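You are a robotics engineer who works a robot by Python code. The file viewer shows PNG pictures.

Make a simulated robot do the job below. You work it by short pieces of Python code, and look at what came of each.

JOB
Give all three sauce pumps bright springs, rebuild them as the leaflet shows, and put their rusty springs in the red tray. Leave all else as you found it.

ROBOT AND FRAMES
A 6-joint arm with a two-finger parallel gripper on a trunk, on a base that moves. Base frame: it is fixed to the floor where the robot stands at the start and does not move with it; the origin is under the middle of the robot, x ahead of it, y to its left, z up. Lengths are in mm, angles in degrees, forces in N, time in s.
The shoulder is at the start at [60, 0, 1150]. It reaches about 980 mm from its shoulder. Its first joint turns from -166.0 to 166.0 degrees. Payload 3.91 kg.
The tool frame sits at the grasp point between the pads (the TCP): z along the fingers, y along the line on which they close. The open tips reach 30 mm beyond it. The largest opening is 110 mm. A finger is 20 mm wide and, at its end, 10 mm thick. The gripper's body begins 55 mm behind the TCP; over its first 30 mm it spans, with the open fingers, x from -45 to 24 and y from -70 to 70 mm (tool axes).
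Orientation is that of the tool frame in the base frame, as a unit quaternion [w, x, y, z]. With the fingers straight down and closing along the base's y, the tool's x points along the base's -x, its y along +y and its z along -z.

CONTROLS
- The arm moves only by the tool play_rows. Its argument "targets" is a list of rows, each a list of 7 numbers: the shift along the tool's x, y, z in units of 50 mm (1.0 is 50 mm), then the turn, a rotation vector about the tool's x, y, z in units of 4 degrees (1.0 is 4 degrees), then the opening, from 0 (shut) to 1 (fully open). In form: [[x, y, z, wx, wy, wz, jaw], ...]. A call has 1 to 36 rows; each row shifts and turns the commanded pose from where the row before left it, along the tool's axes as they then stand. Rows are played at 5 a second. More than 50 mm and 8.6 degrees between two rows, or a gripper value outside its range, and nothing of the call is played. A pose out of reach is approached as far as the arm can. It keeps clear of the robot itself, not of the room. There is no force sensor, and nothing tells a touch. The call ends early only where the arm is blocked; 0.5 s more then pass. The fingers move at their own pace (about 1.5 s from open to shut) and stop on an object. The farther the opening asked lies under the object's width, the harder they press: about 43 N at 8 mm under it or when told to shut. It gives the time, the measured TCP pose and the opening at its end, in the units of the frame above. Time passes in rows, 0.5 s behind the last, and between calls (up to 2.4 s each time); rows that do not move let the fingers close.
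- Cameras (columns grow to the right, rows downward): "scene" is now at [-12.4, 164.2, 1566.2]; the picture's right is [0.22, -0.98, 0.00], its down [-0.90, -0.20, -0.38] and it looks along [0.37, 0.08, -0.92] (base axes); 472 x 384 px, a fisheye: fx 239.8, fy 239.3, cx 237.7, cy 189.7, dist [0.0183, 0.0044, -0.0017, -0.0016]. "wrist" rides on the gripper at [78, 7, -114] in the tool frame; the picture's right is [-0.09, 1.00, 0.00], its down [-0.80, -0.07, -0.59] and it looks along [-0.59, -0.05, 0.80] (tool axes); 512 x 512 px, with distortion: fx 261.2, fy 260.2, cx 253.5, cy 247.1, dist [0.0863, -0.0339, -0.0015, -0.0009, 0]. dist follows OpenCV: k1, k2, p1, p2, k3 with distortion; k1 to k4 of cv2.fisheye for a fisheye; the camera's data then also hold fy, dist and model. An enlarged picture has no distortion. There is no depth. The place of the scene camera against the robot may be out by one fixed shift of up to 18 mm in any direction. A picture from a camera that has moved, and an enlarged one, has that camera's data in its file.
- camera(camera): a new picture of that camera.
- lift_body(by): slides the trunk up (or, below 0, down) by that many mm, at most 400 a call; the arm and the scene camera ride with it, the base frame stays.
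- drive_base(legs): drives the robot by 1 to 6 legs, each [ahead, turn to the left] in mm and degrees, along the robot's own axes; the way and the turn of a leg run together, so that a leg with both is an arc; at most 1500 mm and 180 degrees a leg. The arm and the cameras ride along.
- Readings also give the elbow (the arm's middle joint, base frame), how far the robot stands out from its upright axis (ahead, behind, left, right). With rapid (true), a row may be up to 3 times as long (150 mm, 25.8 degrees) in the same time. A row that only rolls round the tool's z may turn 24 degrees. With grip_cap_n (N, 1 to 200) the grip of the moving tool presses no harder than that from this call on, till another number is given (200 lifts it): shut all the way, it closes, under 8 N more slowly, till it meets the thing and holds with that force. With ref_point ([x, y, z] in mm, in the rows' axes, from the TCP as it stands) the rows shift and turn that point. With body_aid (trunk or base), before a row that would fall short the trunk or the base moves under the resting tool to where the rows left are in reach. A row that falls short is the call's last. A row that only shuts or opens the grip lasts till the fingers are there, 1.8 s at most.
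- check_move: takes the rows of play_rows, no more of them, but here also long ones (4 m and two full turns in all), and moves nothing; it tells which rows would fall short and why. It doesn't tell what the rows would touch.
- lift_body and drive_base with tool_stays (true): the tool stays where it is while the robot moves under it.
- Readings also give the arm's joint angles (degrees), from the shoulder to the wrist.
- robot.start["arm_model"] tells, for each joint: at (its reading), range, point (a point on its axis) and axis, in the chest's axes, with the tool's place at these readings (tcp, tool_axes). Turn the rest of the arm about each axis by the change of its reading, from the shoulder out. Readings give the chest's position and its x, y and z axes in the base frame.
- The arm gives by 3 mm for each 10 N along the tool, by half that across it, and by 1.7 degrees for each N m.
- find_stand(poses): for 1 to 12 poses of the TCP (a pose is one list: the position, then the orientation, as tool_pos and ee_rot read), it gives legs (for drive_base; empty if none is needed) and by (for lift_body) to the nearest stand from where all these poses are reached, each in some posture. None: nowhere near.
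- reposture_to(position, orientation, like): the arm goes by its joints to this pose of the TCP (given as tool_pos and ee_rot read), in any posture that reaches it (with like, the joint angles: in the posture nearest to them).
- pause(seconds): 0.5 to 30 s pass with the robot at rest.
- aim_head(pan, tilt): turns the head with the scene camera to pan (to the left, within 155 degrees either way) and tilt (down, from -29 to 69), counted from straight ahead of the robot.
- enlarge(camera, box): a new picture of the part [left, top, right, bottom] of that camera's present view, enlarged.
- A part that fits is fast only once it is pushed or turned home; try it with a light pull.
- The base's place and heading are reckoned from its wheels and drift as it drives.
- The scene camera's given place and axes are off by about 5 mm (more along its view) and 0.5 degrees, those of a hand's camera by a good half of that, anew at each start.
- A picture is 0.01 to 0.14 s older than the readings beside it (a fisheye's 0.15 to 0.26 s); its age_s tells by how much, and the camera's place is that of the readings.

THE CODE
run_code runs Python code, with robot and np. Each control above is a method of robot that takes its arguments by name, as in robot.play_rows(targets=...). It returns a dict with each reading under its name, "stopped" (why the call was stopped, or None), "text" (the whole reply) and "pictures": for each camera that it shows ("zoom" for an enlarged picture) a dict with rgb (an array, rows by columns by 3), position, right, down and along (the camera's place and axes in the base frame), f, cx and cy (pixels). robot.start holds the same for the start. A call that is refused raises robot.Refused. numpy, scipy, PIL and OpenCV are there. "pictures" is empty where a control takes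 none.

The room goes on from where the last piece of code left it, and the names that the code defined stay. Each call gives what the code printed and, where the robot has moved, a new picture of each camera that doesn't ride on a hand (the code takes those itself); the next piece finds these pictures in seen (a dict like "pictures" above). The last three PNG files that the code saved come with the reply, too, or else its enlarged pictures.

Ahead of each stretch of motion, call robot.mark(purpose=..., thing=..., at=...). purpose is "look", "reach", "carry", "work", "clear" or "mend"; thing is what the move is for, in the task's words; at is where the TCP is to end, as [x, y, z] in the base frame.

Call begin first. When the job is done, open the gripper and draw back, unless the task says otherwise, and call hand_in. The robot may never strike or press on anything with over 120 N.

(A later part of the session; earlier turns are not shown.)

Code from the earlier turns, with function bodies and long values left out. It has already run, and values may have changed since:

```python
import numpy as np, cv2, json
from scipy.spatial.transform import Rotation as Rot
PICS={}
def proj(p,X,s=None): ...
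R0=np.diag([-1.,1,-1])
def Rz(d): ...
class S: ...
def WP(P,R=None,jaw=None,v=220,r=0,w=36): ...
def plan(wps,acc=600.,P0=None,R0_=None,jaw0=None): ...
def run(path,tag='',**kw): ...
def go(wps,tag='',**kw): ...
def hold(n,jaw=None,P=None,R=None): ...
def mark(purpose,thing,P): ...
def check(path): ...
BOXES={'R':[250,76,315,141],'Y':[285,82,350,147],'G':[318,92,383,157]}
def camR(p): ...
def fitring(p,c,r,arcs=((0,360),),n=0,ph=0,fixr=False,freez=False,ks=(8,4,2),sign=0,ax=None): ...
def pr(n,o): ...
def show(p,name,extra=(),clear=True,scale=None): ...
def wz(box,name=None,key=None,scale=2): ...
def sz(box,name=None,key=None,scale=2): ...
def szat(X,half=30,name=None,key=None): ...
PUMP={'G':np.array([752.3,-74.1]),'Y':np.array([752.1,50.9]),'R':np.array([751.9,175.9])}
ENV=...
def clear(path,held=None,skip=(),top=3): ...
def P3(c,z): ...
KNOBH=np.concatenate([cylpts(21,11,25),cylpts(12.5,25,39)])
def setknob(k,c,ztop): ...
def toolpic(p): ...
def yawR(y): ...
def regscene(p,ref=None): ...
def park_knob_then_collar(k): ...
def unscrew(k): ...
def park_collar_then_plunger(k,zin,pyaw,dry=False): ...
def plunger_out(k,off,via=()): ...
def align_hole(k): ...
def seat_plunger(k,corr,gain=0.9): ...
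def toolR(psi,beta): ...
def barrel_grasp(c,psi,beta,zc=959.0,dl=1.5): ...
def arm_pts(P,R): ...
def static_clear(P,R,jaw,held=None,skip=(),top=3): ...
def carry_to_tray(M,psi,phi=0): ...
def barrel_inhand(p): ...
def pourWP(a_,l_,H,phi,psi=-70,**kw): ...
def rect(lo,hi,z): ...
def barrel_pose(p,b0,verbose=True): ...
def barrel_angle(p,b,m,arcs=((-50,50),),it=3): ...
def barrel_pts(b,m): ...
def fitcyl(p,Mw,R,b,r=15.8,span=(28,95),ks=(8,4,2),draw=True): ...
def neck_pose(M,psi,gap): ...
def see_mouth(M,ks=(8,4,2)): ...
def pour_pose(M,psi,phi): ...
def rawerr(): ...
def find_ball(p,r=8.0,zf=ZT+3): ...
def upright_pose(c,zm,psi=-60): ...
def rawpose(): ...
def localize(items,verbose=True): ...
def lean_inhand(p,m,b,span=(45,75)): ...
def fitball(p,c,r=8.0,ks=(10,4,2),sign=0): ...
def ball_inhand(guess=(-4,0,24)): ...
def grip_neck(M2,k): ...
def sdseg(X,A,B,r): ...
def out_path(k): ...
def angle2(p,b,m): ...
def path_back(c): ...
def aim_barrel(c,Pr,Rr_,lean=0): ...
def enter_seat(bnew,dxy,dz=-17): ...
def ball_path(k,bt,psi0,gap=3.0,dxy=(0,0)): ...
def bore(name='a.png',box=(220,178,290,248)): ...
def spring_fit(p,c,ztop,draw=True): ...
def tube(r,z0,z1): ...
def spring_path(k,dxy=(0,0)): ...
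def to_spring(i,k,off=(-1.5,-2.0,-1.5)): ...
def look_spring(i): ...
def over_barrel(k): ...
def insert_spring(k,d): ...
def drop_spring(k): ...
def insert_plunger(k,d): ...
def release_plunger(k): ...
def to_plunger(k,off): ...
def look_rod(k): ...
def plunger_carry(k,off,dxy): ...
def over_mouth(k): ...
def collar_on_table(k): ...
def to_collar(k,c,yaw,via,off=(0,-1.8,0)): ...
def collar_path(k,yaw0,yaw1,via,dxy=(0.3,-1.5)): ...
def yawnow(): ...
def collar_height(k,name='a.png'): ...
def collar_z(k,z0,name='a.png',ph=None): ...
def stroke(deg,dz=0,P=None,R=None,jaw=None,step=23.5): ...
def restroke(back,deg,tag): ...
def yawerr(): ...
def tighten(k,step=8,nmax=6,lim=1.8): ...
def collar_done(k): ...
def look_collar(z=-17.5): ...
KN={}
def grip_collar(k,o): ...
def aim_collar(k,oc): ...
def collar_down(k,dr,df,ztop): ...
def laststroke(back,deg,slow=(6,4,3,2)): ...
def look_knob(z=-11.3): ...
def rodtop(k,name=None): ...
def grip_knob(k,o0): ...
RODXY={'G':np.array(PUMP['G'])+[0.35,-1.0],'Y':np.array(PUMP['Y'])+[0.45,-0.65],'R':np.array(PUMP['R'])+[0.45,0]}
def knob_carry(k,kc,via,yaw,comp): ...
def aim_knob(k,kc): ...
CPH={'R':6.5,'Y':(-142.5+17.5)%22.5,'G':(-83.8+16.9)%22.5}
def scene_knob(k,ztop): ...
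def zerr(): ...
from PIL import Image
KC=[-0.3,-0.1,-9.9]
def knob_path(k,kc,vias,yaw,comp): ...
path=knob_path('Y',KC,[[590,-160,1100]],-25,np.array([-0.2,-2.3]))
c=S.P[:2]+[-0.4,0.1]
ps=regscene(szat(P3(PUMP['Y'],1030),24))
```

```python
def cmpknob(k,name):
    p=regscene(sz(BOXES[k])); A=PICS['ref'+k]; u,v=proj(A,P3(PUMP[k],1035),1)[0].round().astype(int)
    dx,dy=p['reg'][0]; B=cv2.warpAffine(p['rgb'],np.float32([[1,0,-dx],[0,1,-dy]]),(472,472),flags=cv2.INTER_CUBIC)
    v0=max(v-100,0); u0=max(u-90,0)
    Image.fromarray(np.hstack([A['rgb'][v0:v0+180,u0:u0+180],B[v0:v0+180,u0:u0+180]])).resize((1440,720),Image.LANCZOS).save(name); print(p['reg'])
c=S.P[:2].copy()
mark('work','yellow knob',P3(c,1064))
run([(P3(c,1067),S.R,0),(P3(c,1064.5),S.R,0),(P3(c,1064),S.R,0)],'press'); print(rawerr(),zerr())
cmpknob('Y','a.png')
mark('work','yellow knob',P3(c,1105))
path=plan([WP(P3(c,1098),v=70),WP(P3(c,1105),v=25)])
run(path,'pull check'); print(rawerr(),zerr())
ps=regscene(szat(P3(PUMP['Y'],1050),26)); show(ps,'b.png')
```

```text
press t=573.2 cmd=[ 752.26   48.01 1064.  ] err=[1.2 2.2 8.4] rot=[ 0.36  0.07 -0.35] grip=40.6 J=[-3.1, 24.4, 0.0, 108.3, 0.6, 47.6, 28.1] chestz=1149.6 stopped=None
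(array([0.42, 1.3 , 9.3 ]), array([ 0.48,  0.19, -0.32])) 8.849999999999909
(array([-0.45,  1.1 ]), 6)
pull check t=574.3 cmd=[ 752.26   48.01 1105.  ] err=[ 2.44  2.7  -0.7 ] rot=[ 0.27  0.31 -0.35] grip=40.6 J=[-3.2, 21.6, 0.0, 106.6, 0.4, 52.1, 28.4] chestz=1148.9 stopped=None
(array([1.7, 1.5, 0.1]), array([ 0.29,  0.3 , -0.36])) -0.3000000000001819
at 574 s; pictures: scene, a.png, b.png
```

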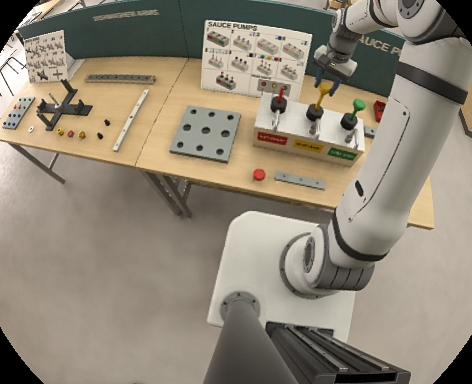

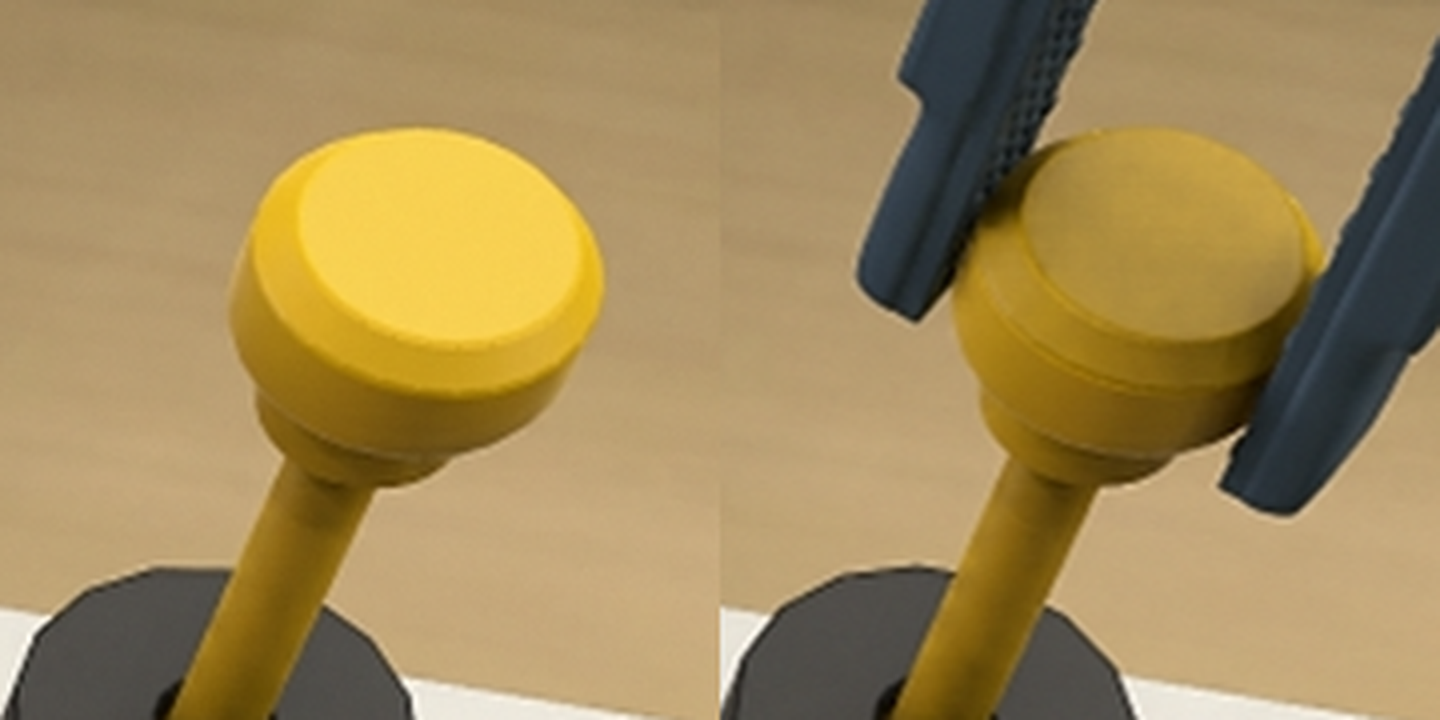

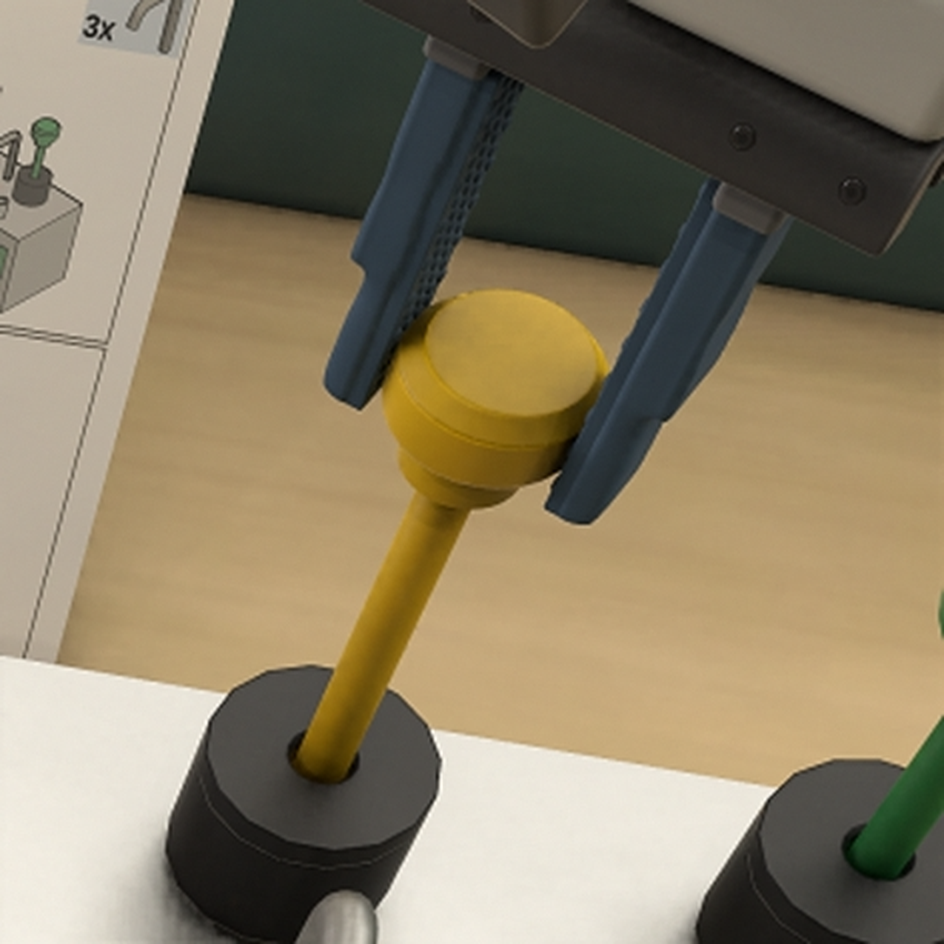

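```python
c=S.P[:2].copy()
mark('work','yellow knob',P3(c,1072))
run(plan([WP(P3(c,1080),v=70),WP(P3(c,1072),v=25)]),'lower'); print(zerr())
for i,e in enumerate(S.log):
    if abs(e[1][0]-539)<8 and abs(e[1][1]-195)<8: print(i,e[0],e[1].round(1),'yaw %.0f'%np.degrees(Rot.from_matrix(e[2]@R0.T).as_rotvec()[2]),(e[3]-e[1]).round(1),e[5],e[6])
for y in (-40,-25,-10,0,10,25):
    print(y,static_clear(P3(KN['R'],859),yawR(y),60,top=4))
ps=regscene(szat(P3(KN['R'],840),14)); print(ps['reg'])
o=fitring(ps,P3(KN['R'],847.9),16.5,fixr=True,ks=(6,3,2)); pr('top',o); show(ps,'a.png')
```

```text
lower t=575.4 cmd=[ 752.26   48.01 1072.  ] err=[ 2.25  2.57 -0.4 ] rot=[ 0.29  0.42 -0.35] grip=40.6 J=[-3.3, 24.3, 0.0, 108.2, 0.5, 47.9, 28.4] chestz=1148.9 stopped=None
0.7499999999997726
50 parkKnobR [540. 195. 859.] yaw -0 [-0.1 -0.5 -0. ] 40.4 [-31.7, 39.7, 0.0, 139.0, 1.9, 1.3, 29.9]
51 release [540. 195. 859.] yaw -0 [-0.1 -0.5 -0.5] 68.3 [-31.7, 39.7, 0.0, 139.0, 2.0, 1.3, 29.8]
-40 ([(8.3, 'fing', 'table'), (8.4, 'fing', 'knobR'), (22.7, 'body', 'spoutR'), (26.8, 'fing', 'strip')], 341, 7)
-25 ([(8.3, 'fing', 'table'), (8.6, 'fing', 'knobR'), (17.1, 'fing', 'strip'), (22.7, 'body', 'spoutR')], 341, 7)
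-10 ([(8.3, 'fing', 'table'), (8.7, 'fing', 'knobR'), (12.7, 'fing', 'strip'), (22.7, 'body', 'spoutR')], 341, 7)
0 ([(8.3, 'fing', 'table'), (8.9, 'fing', 'knobR'), (13.9, 'fing', 'strip'), (22.4, 'body', 'spoutR')], 341, 7)
10 ([(8.3, 'fing', 'table'), (9.0, 'fing', 'knobR'), (13.5, 'fing', 'strip'), (23.3, 'body', 'spoutR')], 341, 7)
25 ([(8.3, 'fing', 'table'), (8.8, 'fing', 'knobR'), (13.4, 'fing', 'strip'), (23.3, 'body', 'spoutR')], 341, 7)
None
top [538.65 194.68 847.9 ] r=16.50 ph=0.0 med=0.21 ok=0.94
at 575 s; pictures: scene, a.png
```

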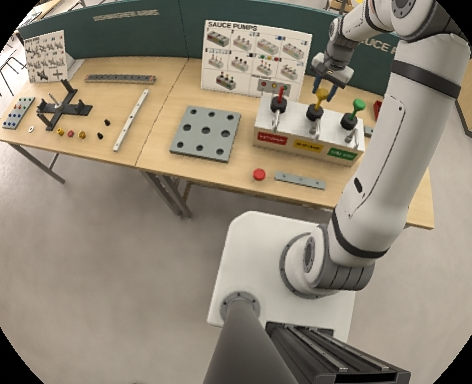

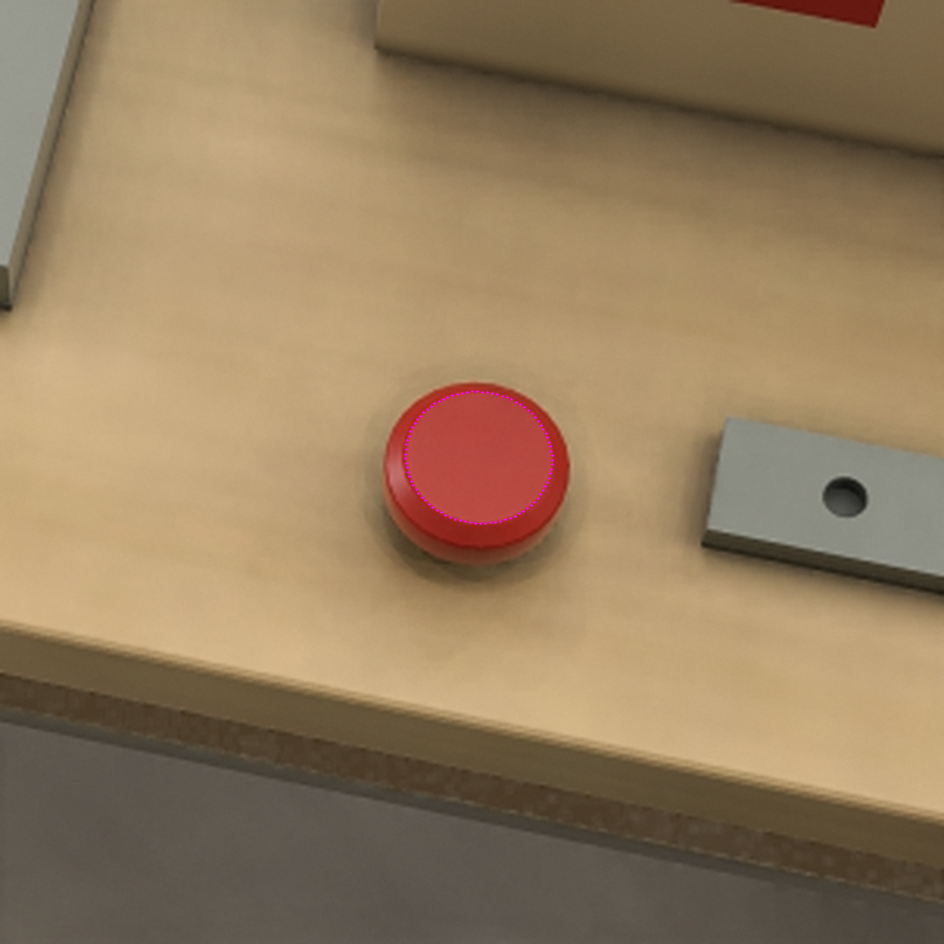

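```python
print(rawerr())
S.R=Rot.from_rotvec(np.radians([0.27,0.3,-0.33])).as_matrix()@S.R; S.P=S.P+[1.9,2.1,0]
print(rawerr())
P=S.P.copy(); ENV.pop('rodY',None); setknob('Y',PUMP['Y'],1061.2)
KN['R']=np.array([539.0,194.8]); tgt=P3(KN['R'],893)
sv=S.jaw; S.jaw=60
p2=plan([WP(P+[0,0,50],v=170,r=18),WP([545,170,1120],yawR(-25),r=90,v=260),WP(tgt+[0,0,110],r=50,v=260),WP(tgt,v=160)])
S.jaw=sv
clear(p2[1:],top=6); check(hold(1,jaw=60)+p2+[(tgt+[0,0,-34],yawR(-25),60)])
for P_,R_,j in p2: print(P_.round(0),j,static_clear(P_,R_,60,top=1)[0])
```

```text
(array([2.  , 2.16, 1.9 ]), array([ 0.31,  0.45, -0.2 ]))
(array([-0.72,  0.2 ,  1.36]), array([0.04, 0.15, 0.13]))
rows 13 clear: [(('fing', 'knobY'), np.float64(9.4), 0), (('fing', 'knobR'), np.float64(17.3), 12), (('body', 'spoutR'), np.float64(17.5), 11), (('fing', 'strip'), np.float64(37.8), 12), (('fing', 'table'), np.float64(42.3), 12), (('fing', 'spoutR'), np.float64(52.5), 7)]
16 every row is in reach
[ 754.   50. 1091.] 60 [(8.8, 'fing', 'knobY')]
[ 749.   53. 1118.] 60 [(28.4, 'fing', 'knobY')]
[ 715.   73. 1122.] 60 [(37.0, 'fing', 'knobY')]
[ 675.   96. 1121.] 60 [(66.5, 'fing', 'spoutY')]
[ 634.  119. 1121.] 60 [(68.4, 'fing', 'spoutR')]
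[ 594.  142. 1120.] 60 [(66.5, 'fing', 'spoutR')]
[ 562.  162. 1110.] 60 [(66.8, 'fing', 'spoutR')]
[ 545.  177. 1082.] 60 [(62.6, 'fing', 'spoutR')]
[ 541.  187. 1038.] 60 [(52.5, 'fing', 'spoutR')]
[540. 193. 999.] 60 [(45.7, 'body', 'spoutR')]
[539. 195. 969.] 60 [(28.4, 'body', 'spoutR')]
[539. 195. 938.] 60 [(17.5, 'body', 'spoutR')]
[539. 195. 907.] 60 [(17.6, 'body', 'spoutR')]
[539. 195. 893.] 60 [(17.3, 'fing', 'knobR')]
at 575 s; pictures: scene
```

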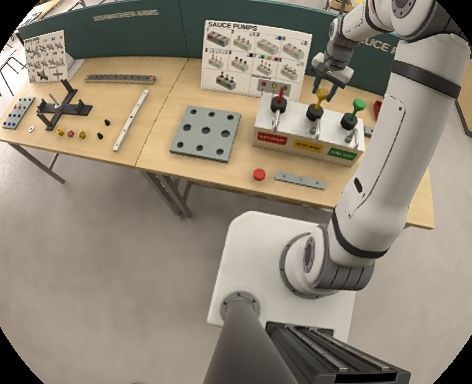

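```python
tgt=P3(KN['R'],859.3)
sv=S.jaw; S.jaw=60
p2=plan([WP(P+[0,0,50],v=170,r=18),WP([542,172,1120],yawR(0),r=90,v=260),WP(tgt+[0,0,140],r=50,v=260),WP(tgt+[0,0,30],v=180),WP(tgt,v=80)])
S.jaw=sv
m=clear(p2[1:],top=6); check(hold(1,jaw=60)+p2); assert m>7
mark('clear','yellow knob',P+[0,0,20])
run(hold(1,jaw=60),'release')
mark('reach','red knob',tgt)
run(p2,'at knob R'); print(rawerr(),zerr())
zt=847.9-(S.P[2]+zerr()); print(zt)
p=wz([170,110,340,280]); q=toolpic(p)
o0=fitring(q,[0,0,zt-4.4],20.5,arcs=((-70,70),(110,250)),fixr=True,ks=(24,10,4)); pr('rim',o0); show(q,'a.png')
cmpknob('Y','b.png')
```

```text
rows 15 clear: [(('fing', 'table'), np.float64(8.6), 14), (('fing', 'knobR'), np.float64(8.8), 13), (('fing', 'knobY'), np.float64(9.3), 0), (('fing', 'strip'), np.float64(13.8), 14), (('body', 'spoutR'), np.float64(16.2), 12), (('fing', 'spoutR'), np.float64(54.0), 10)]
17 every row is in reach
release t=576.2 cmd=[ 754.16   50.11 1072.  ] err=[ 0.55  0.5  -0.6 ] rot=[ 0.02  0.12 -0.02] grip=60.4 J=[-3.3, 24.3, 0.0, 108.2, 0.4, 47.8, 28.4] chestz=1148.9 stopped=None
at knob R t=579.8 cmd=[539.  194.8 859.3] err=[ 1.42 -0.09 -1.6 ] rot=[-0.01  0.11 -0.09] grip=60.4 J=[-31.8, 39.9, 0.0, 138.9, 0.3, 1.2, 31.7] chestz=1148.9 stopped=None
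(array([0.7 , 2.26, 0.9 ]), array([-0.05,  0.03, -0.11])) -0.35000000000002274
-11.049999999999955
rim [  0.96  -0.3  -15.45] r=20.50 ph=0.0 med=0.88 ok=1.00
Traceback (most recent call last):
  File "code237", line 13, in <module>
    cmpknob('Y','b.png')
    ~~~~~~~^^^^^^^^^^^^^
  File "code234", line 3, in cmpknob
    dx,dy=p['reg'][0]; B=cv2.warpAffine(p['rgb'],np.float32([[1,0,-dx],[0,1,-dy]]),(472,472),flags=cv2.INTER_CUBIC)
          ~~~~~~~~^^^
TypeError: 'NoneType' object is not subscriptable
at 580 s; pictures: scene, a.png
```

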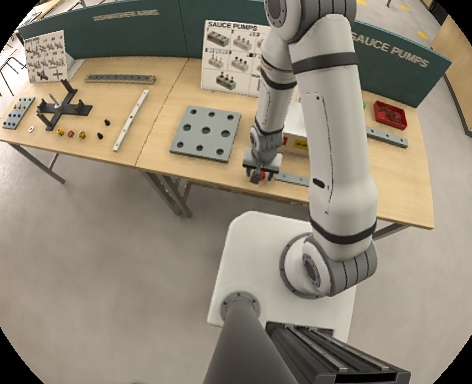

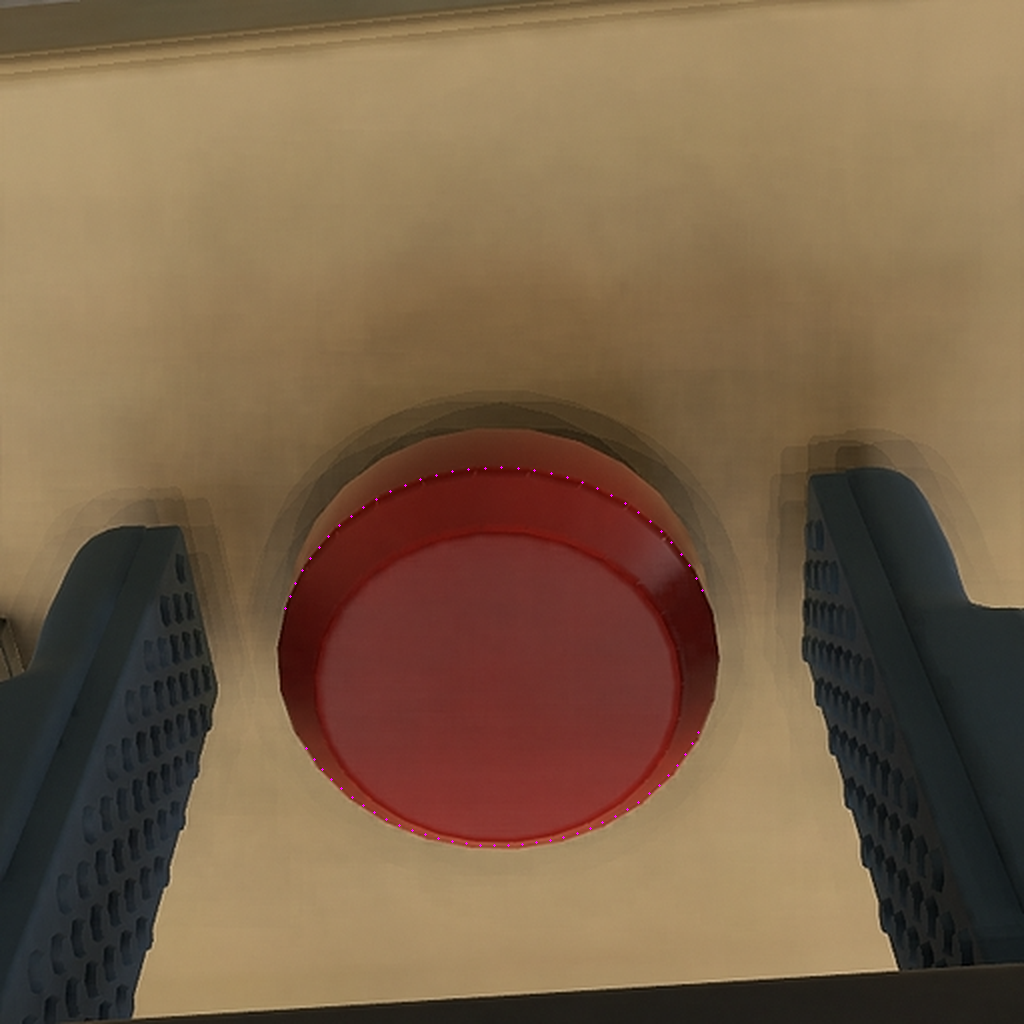

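```python
mark('reach','red knob',S.P)
run(hold(1,jaw=0),'grip knob'); print(rawerr(),zerr())
assert 37<S.last['grip_width']<43
ENV.pop('knobR')
p=wz([170,110,340,280]); q=toolpic(p)
o0=fitring(q,[0.8,0,-15],20.5,arcs=((-85,85),(110,250)),fixr=True,freez=True,ks=(7,4,2)); pr('rim freez',o0); show(q,'a.png')
KC=[o0['c'][0],0,o0['c'][2]+4.2]
c=RODXY['R']-np.array(KC[:2])+[-0.3,-0.3]; zh=1043.5+4+27.2-KC[2]
path=plan([WP(S.P+[0,0,130],v=200,r=50),WP([545,190,1108],r=80,v=240),WP(P3(c,zh+22),r=14,v=240),WP(P3(c,zh+4),v=60),WP(P3(c,zh),v=25)])
for P_,R_,j in path: print(P_.round(0),static_clear(P_,R_,40,held=KNOBH,top=1)[0])
check(path); print(KC)
```

```text
grip knob t=581.0 cmd=[539.  194.8 859.3] err=[-0.17  0.97 -2.3 ] rot=[-0.   -0.   -0.09] grip=40.4 J=[-31.8, 39.9, 0.0, 139.0, 0.3, 1.1, 31.8] chestz=1148.9 stopped=None
(array([-0.56,  0.64,  0.1 ]), array([-0.  , -0.01, -0.06])) -1.1000000000000227
rim freez [  1.02   0.05 -14.4 ] r=20.50 ph=0.0 med=0.22 ok=0.99
[539. 195. 878.] [(17.2, 'body', 'spoutR')]
[539. 195. 915.] [(16.2, 'body', 'spoutR')]
[539. 195. 954.] [(20.4, 'body', 'spoutR')]
[540. 194. 992.] [(40.9, 'body', 'spoutR')]
[ 541.  193. 1038.] [(45.0, 'held', 'spoutR')]
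[ 549.  191. 1079.] [(58.1, 'held', 'spoutR')]
[ 573.  188. 1102.] [(52.9, 'held', 'spoutR')]
[ 613.  185. 1108.] [(44.6, 'held', 'spoutR')]
[ 659.  182. 1107.] [(43.6, 'held', 'spoutR')]
[ 706.  179. 1107.] [(37.1, 'held', 'rodR')]
[ 741.  176. 1107.] [(24.2, 'held', 'rodR')]
[ 750.  176. 1100.] [(17.8, 'held', 'rodR')]
[ 751.  176. 1090.] [(7.7, 'held', 'rodR')]
[ 751.  176. 1085.] [(2.4, 'held', 'rodR')]
14 every row is in reach
[np.float64(1.0203040065627391), 0, np.float64(-10.202066342707209)]
at 581 s; pictures: scene, a.png
```

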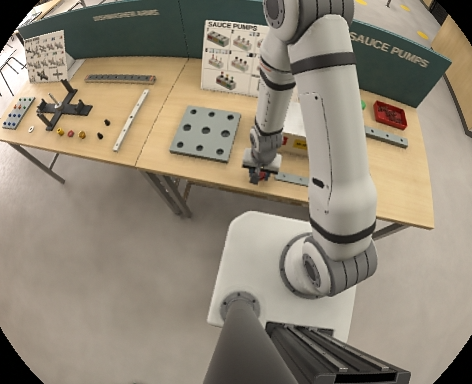

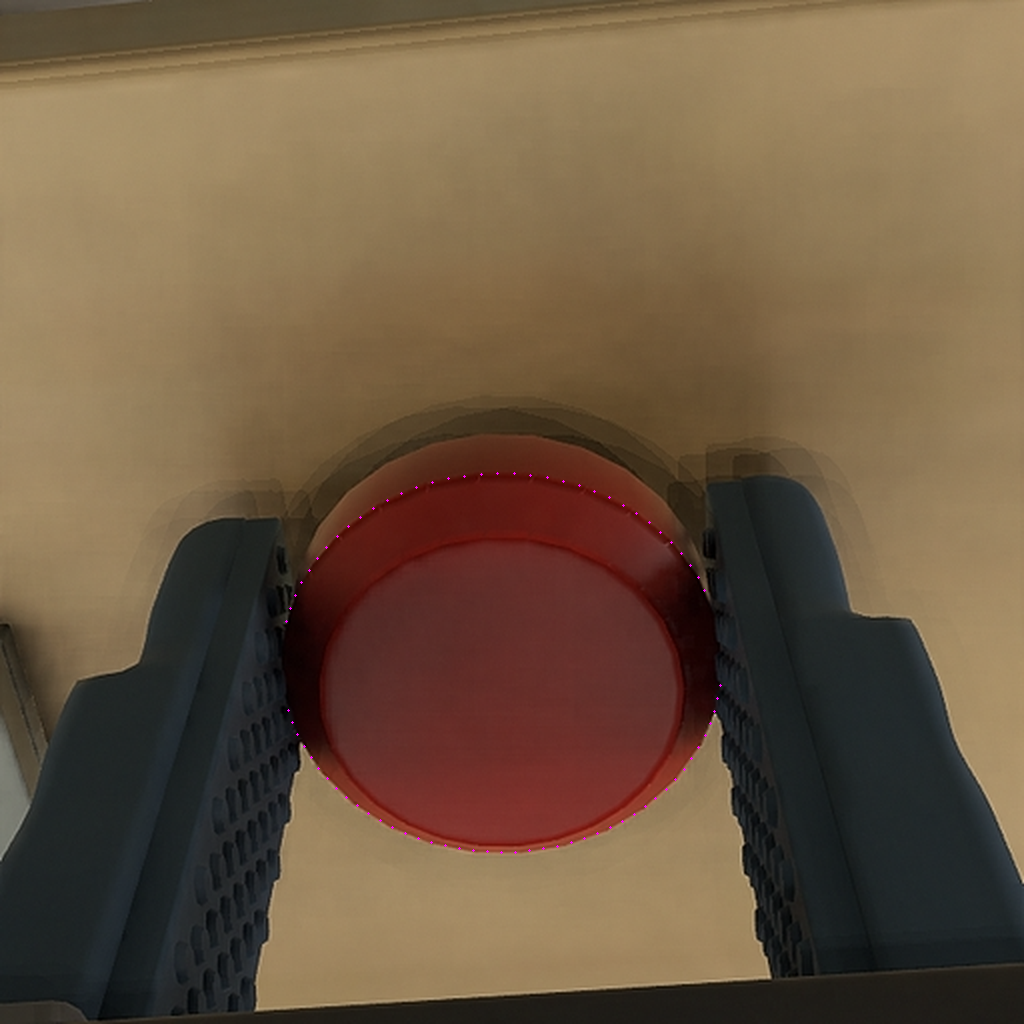

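```python
mark('carry','red knob',P3(PUMP['R'],1071))
run(path+[path[-1]]*2,'knob over R'); print(rawerr())
d=aim_knob('R',KC)
scene_knob('R',S.P[2]+zerr()+KC[2])
```

```text
knob over R t=584.3 cmd=[ 751.03  175.6  1084.9 ] err=[-1.31  1.55 -0.9 ] rot=[-0.   -0.   -0.09] grip=40.4 J=[-17.5, 25.4, 0.0, 104.0, 0.0, 50.6, 17.7] chestz=1148.9 stopped=None
(array([-1.09,  1.22,  0.4 ]), array([-0.04, -0.01, -0.05]))
collar [747.24 176.63 979.3 ] r=26.81 ph=23.0 med=1.37 ok=0.71
rod - knob [-4.36  1.03]
(array([-0.15,  0.75]), 1)
knob rim [ 751.1   175.92 1070.05] r=20.50 ph=0.0 med=0.51 ok=1.00
knob top [ 749.83  175.88 1074.45] r=16.50 ph=0.0 med=0.26 ok=1.00
rod across view at top -0.01, lean -0.39, r 5.93 | knob across view 0.00 -0.06 along -0.80 -2.07 n [0.02 1.   0.  ]
at 584 s; pictures: scene, a.png, b.png
```

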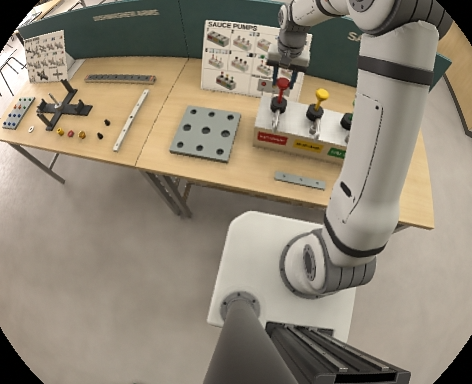

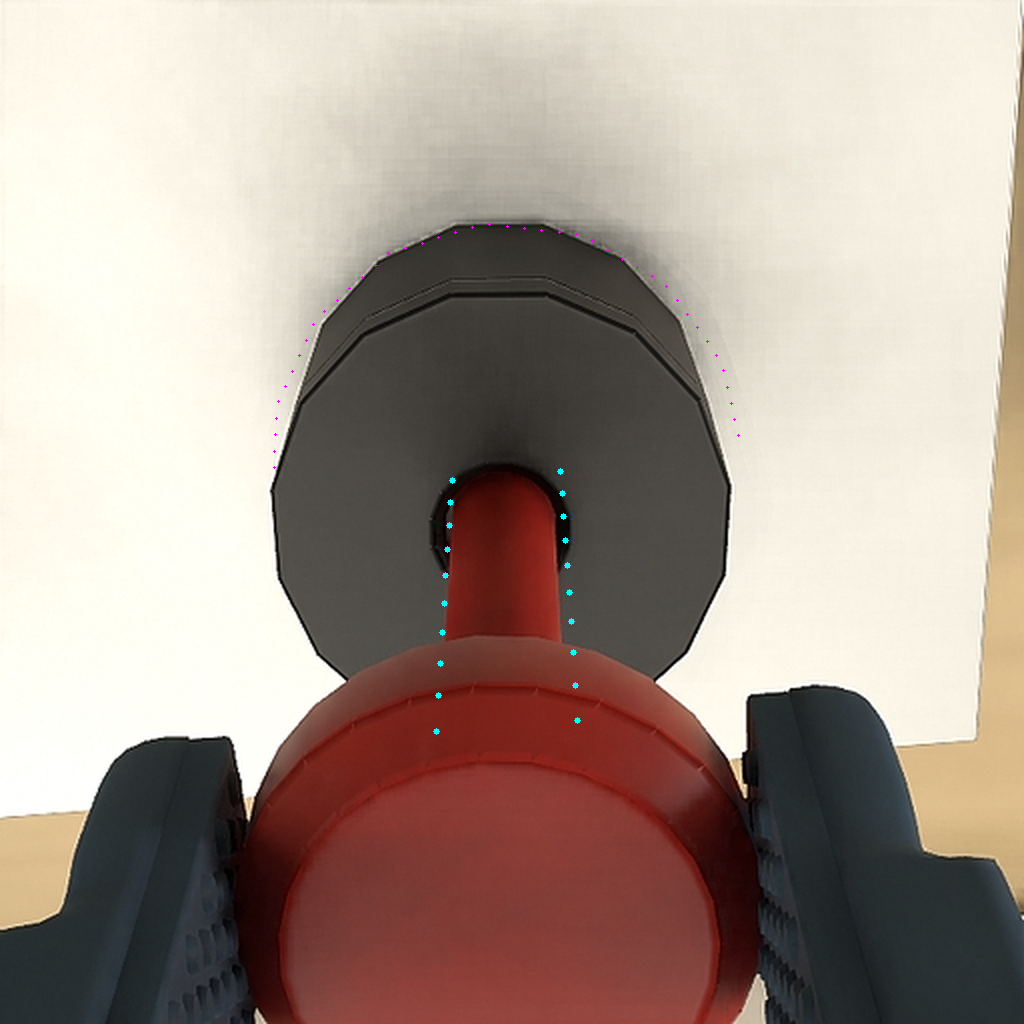

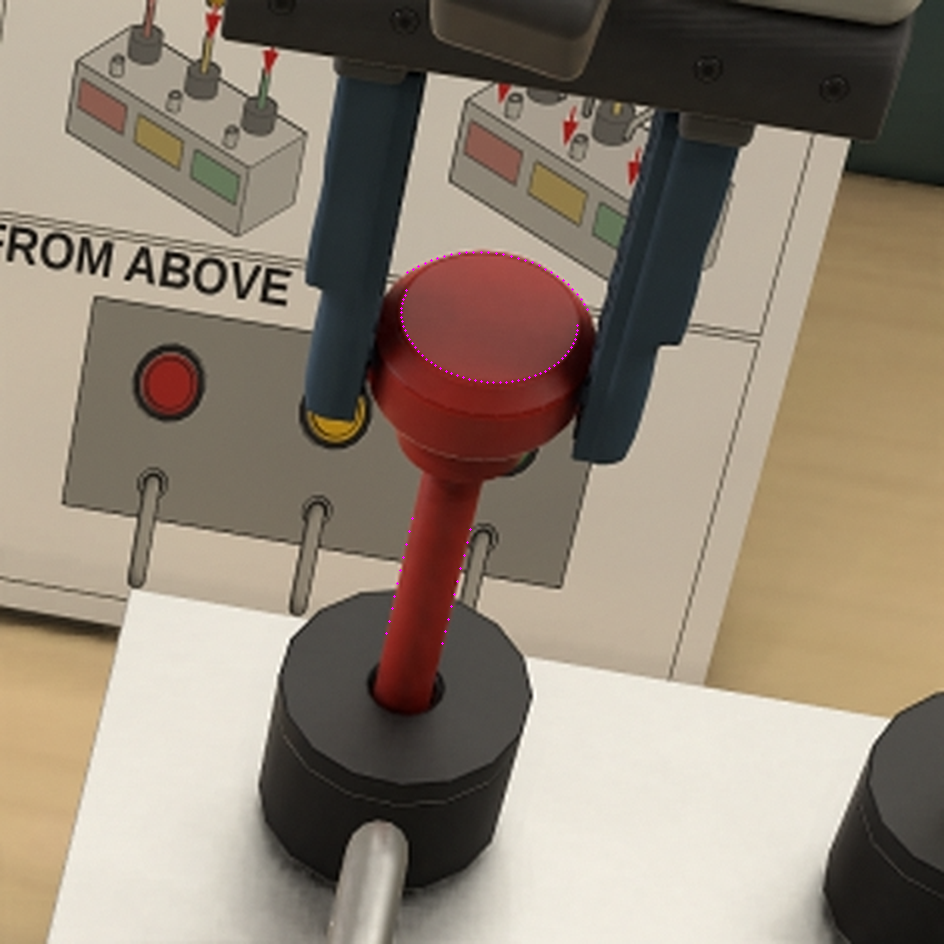

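```python
k='R'; y=yawnow(); p=wz([185,95,325,235])
o=fitring(p,[755,176,979.3],26.81,arcs=((y+180-100,y+180+100),),ks=(8,4,2),fixr=True,n=16,ph=CPH[k]); pr('collar',o)
kn=S.P[:2]+np.array(KC[:2]); d=o['c'][:2]+RODXY[k]-PUMP[k]-kn; print('rod - knob',d)
rod=o['c'][:2]+RODXY[k]-PUMP[k]; n=np.array([0,1.])
show(p,'a.png',extra=[np.linspace(P3(o['c'][:2]+s*6.2*n,979.3),P3(rod+s*6.2*n,1043.5),10) for s in (1,-1)])
print(p['position']-S.P, camR(p))
```

```text
collar [754.19 175.44 979.3 ] r=26.81 ph=6.5 med=0.21 ok=0.78
rod - knob [ 2.59 -0.16]
[-76.07   7.08 112.81] [[ 0.09  0.8   0.59]
 [ 1.   -0.07 -0.05]
 [-0.    0.59 -0.8 ]]
at 584 s; pictures: a.png
```

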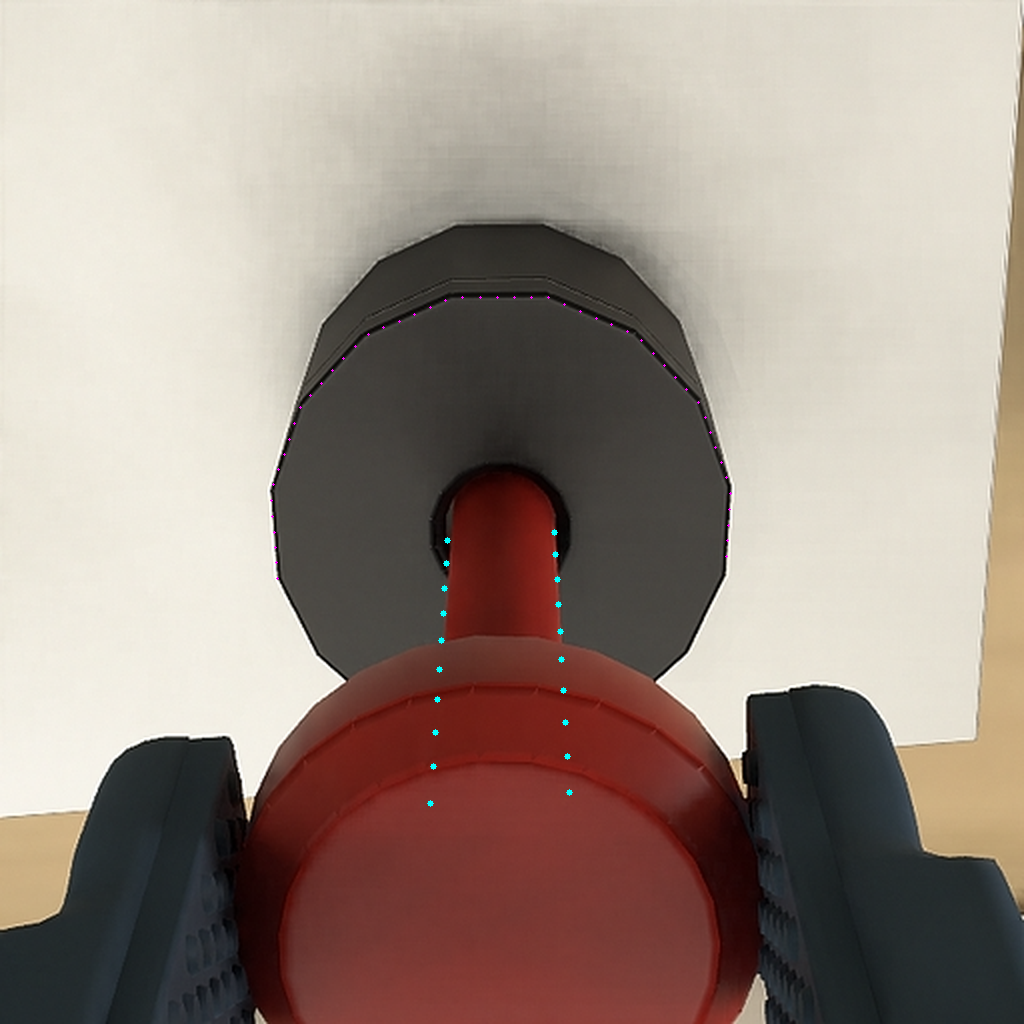

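```python
c=S.P[:2]+[2.1,0.0]
mark('work','red knob',P3(c,1064))
path=[(P3(c,1084),S.R,0),(P3(c,1082),S.R,0),(P3(c,1079),S.R,0),(P3(c,1075),S.R,0),(P3(c,1071),S.R,0)]
run(path,'push 1'); print(rawerr(),zerr())
ps=regscene(szat(P3(PUMP['R'],1030),24)); show(ps,'b.png')
```

```text
push 1 t=585.6 cmd=[ 753.13  175.6  1071.  ] err=[-2.89 -0.4   2.1 ] rot=[-0.   -0.   -0.09] grip=40.4 J=[-17.4, 26.6, 0.0, 104.2, 0.1, 49.3, 17.5] chestz=1150.6 stopped=None
(array([-2.84,  0.97,  3.7 ]), array([-0.02,  0.06, -0.08])) 2.89999999999975
at 586 s; pictures: scene, b.png
```

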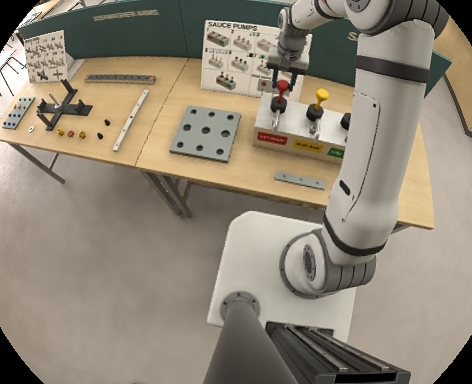

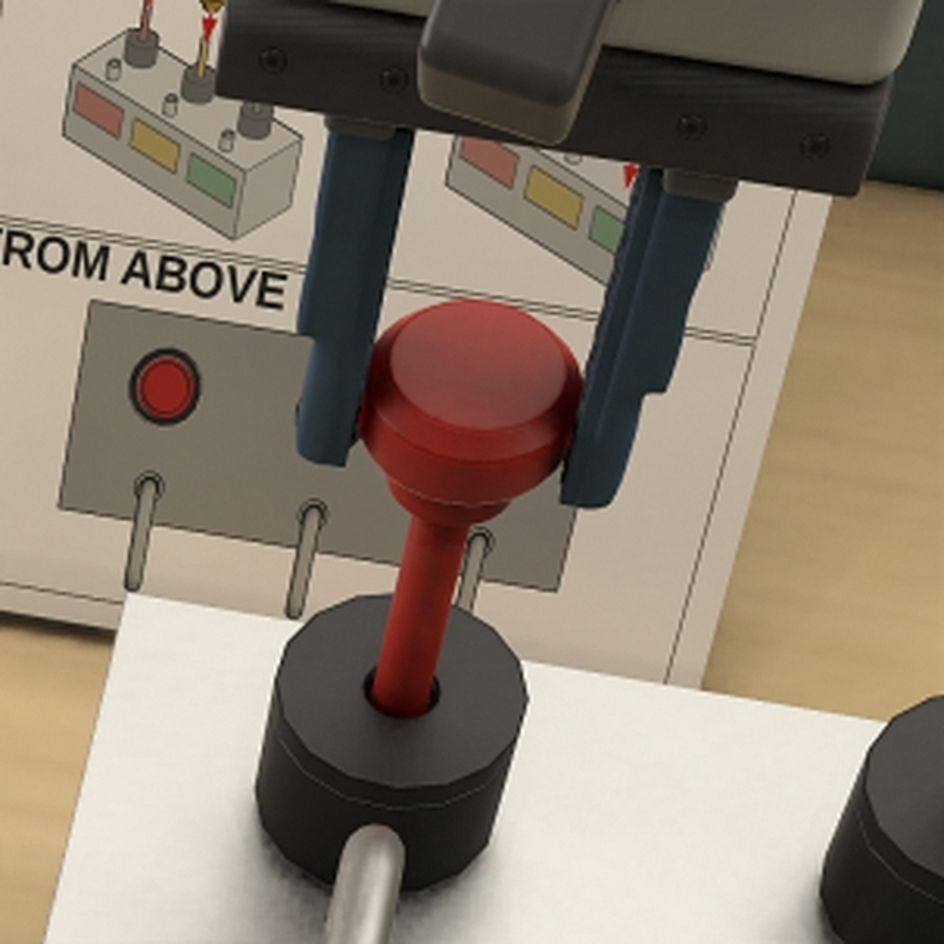

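```python
c=S.P[:2]+[-0.5,0]
mark('work','red knob',P3(c,1064.5))
run([(P3(c,1068),S.R,0),(P3(c,1065.2),S.R,0),(P3(c,1064.5),S.R,0)],'press'); print(rawerr(),zerr())
cmpknob('R','a.png')
mark('work','red knob',P3(c,1105))
path=plan([WP(P3(c,1098),v=70),WP(P3(c,1105),v=25)])
run(path,'pull check'); print(rawerr(),zerr())
ps=regscene(szat(P3(PUMP['R'],1050),26)); show(ps,'b.png')
```

```text
press t=586.4 cmd=[ 752.63  175.6  1064.5 ] err=[-2.4   0.92  7.8 ] rot=[ 0.24 -0.1   0.02] grip=40.4 J=[-17.3, 26.7, 0.0, 104.3, 0.2, 49.0, 17.3] chestz=1150.3 stopped=None
(array([-2.07, -0.1 ,  9.  ]), array([ 0.25, -0.05,  0.02])) 8.399999999999864
(array([-0.45,  0.9 ]), 6)
pull check t=587.6 cmd=[ 752.63  175.6  1105.  ] err=[-0.67  1.5  -2.3 ] rot=[-0.01  0.11  0.02] grip=40.4 J=[-17.5, 24.1, 0.0, 102.6, 0.0, 53.5, 17.7] chestz=1150.5 stopped=None
(array([-2.03,  0.92, -0.  ]), array([-0.03,  0.13, -0.01])) -1.150000000000091
at 588 s; pictures: scene, a.png, b.png
```

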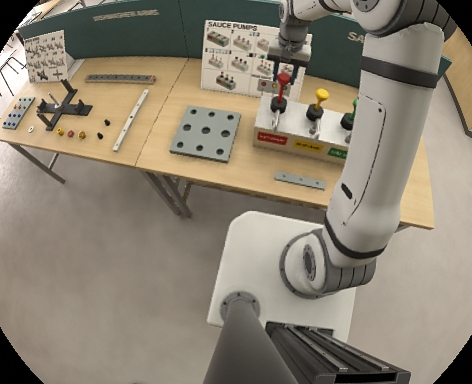

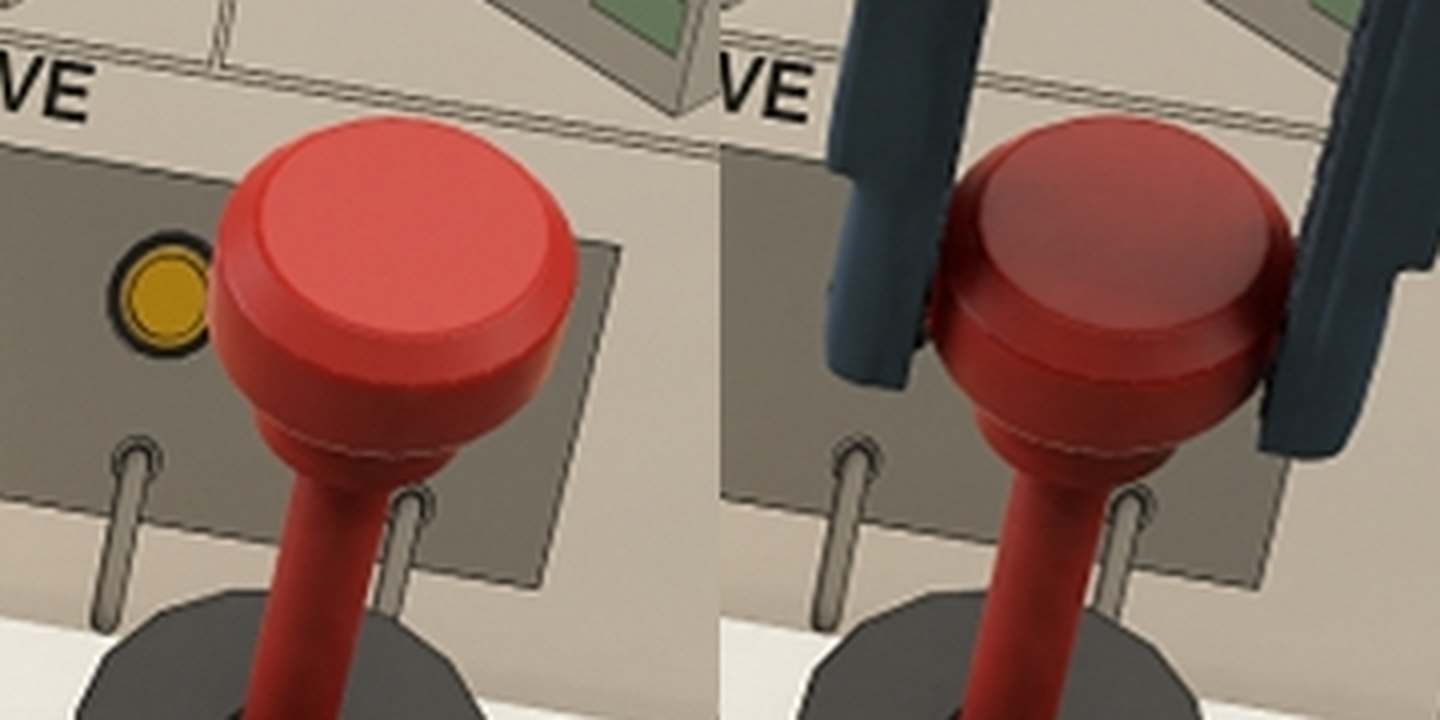

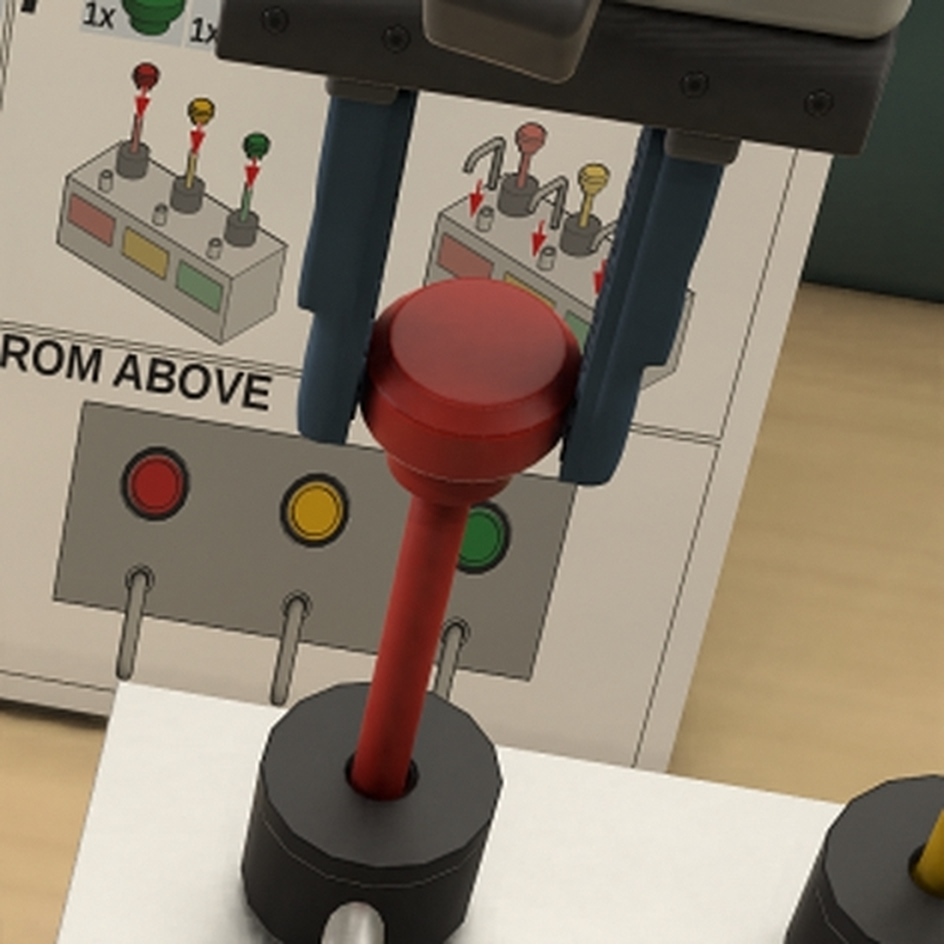

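```python
c=S.P[:2].copy()
mark('work','red knob',P3(c,1072.5))
run(plan([WP(P3(c,1080),v=70),WP(P3(c,1072.5),v=25)]),'lower'); print(zerr())
P=S.P.copy(); ENV.pop('rodR',None); setknob('R',PUMP['R'],1061.2)
end=np.array([560,-230,1140.])
sv=S.jaw; S.jaw=64
p2=plan([WP(P+[0,0,62],v=170,r=22),WP(end,yawR(-25),jaw=110,v=260)])
S.jaw=sv
m=clear(p2[1:],top=6); check(hold(1,jaw=64)+p2); assert m>7
mark('clear','red knob',end)
run(hold(1,jaw=64)+p2+[p2[-1]],'draw back')
ims=[]
for k in 'RYG':
    p=regscene(sz(BOXES[k])); print(k,p['reg']); ims.append(np.vstack([PICS['ref'+k]['rgb'],p['rgb']]))
Image.fromarray(np.hstack(ims)).save('a.png')
p=sz([235,60,425,250]); Image.fromarray(p['rgb']).resize((944,944),Image.LANCZOS).save('b.png')
```

```text
lower t=588.6 cmd=[ 752.63  175.6  1072.5 ] err=[0.48 0.67 0.6 ] rot=[0.1  0.24 0.02] grip=40.4 J=[-17.3, 26.7, 0.0, 104.1, 0.2, 49.4, 17.4] chestz=1150.6 stopped=None
0.9999999999997726
rows 12 clear: [(('fing', 'knobR'), np.float64(11.9), 0), (('fing', 'knobY'), np.float64(43.9), 2), (('fing', 'knobG'), np.float64(73.8), 4), (('fing', 'spoutR'), np.float64(77.0), 0), (('fing', 'spoutY'), np.float64(82.1), 5), (('fing', 'spoutG'), np.float64(82.5), 5)]
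14 every row is in reach
draw back t=592.4 cmd=[ 560. -230. 1140.] err=[-0.34  1.95  0.7 ] rot=[-0.23  0.03  0.37] grip=109.9 J=[39.7, 5.4, 0.0, 122.8, -0.2, 51.7, -14.7] chestz=1150.5 stopped=None
R (array([-0.45,  1.5 ]), 6)
Y (array([-0.3 ,  1.55]), 6)
G (array([0.25, 0.95]), 11)
at 592 s; pictures: scene, a.png, b.png
```

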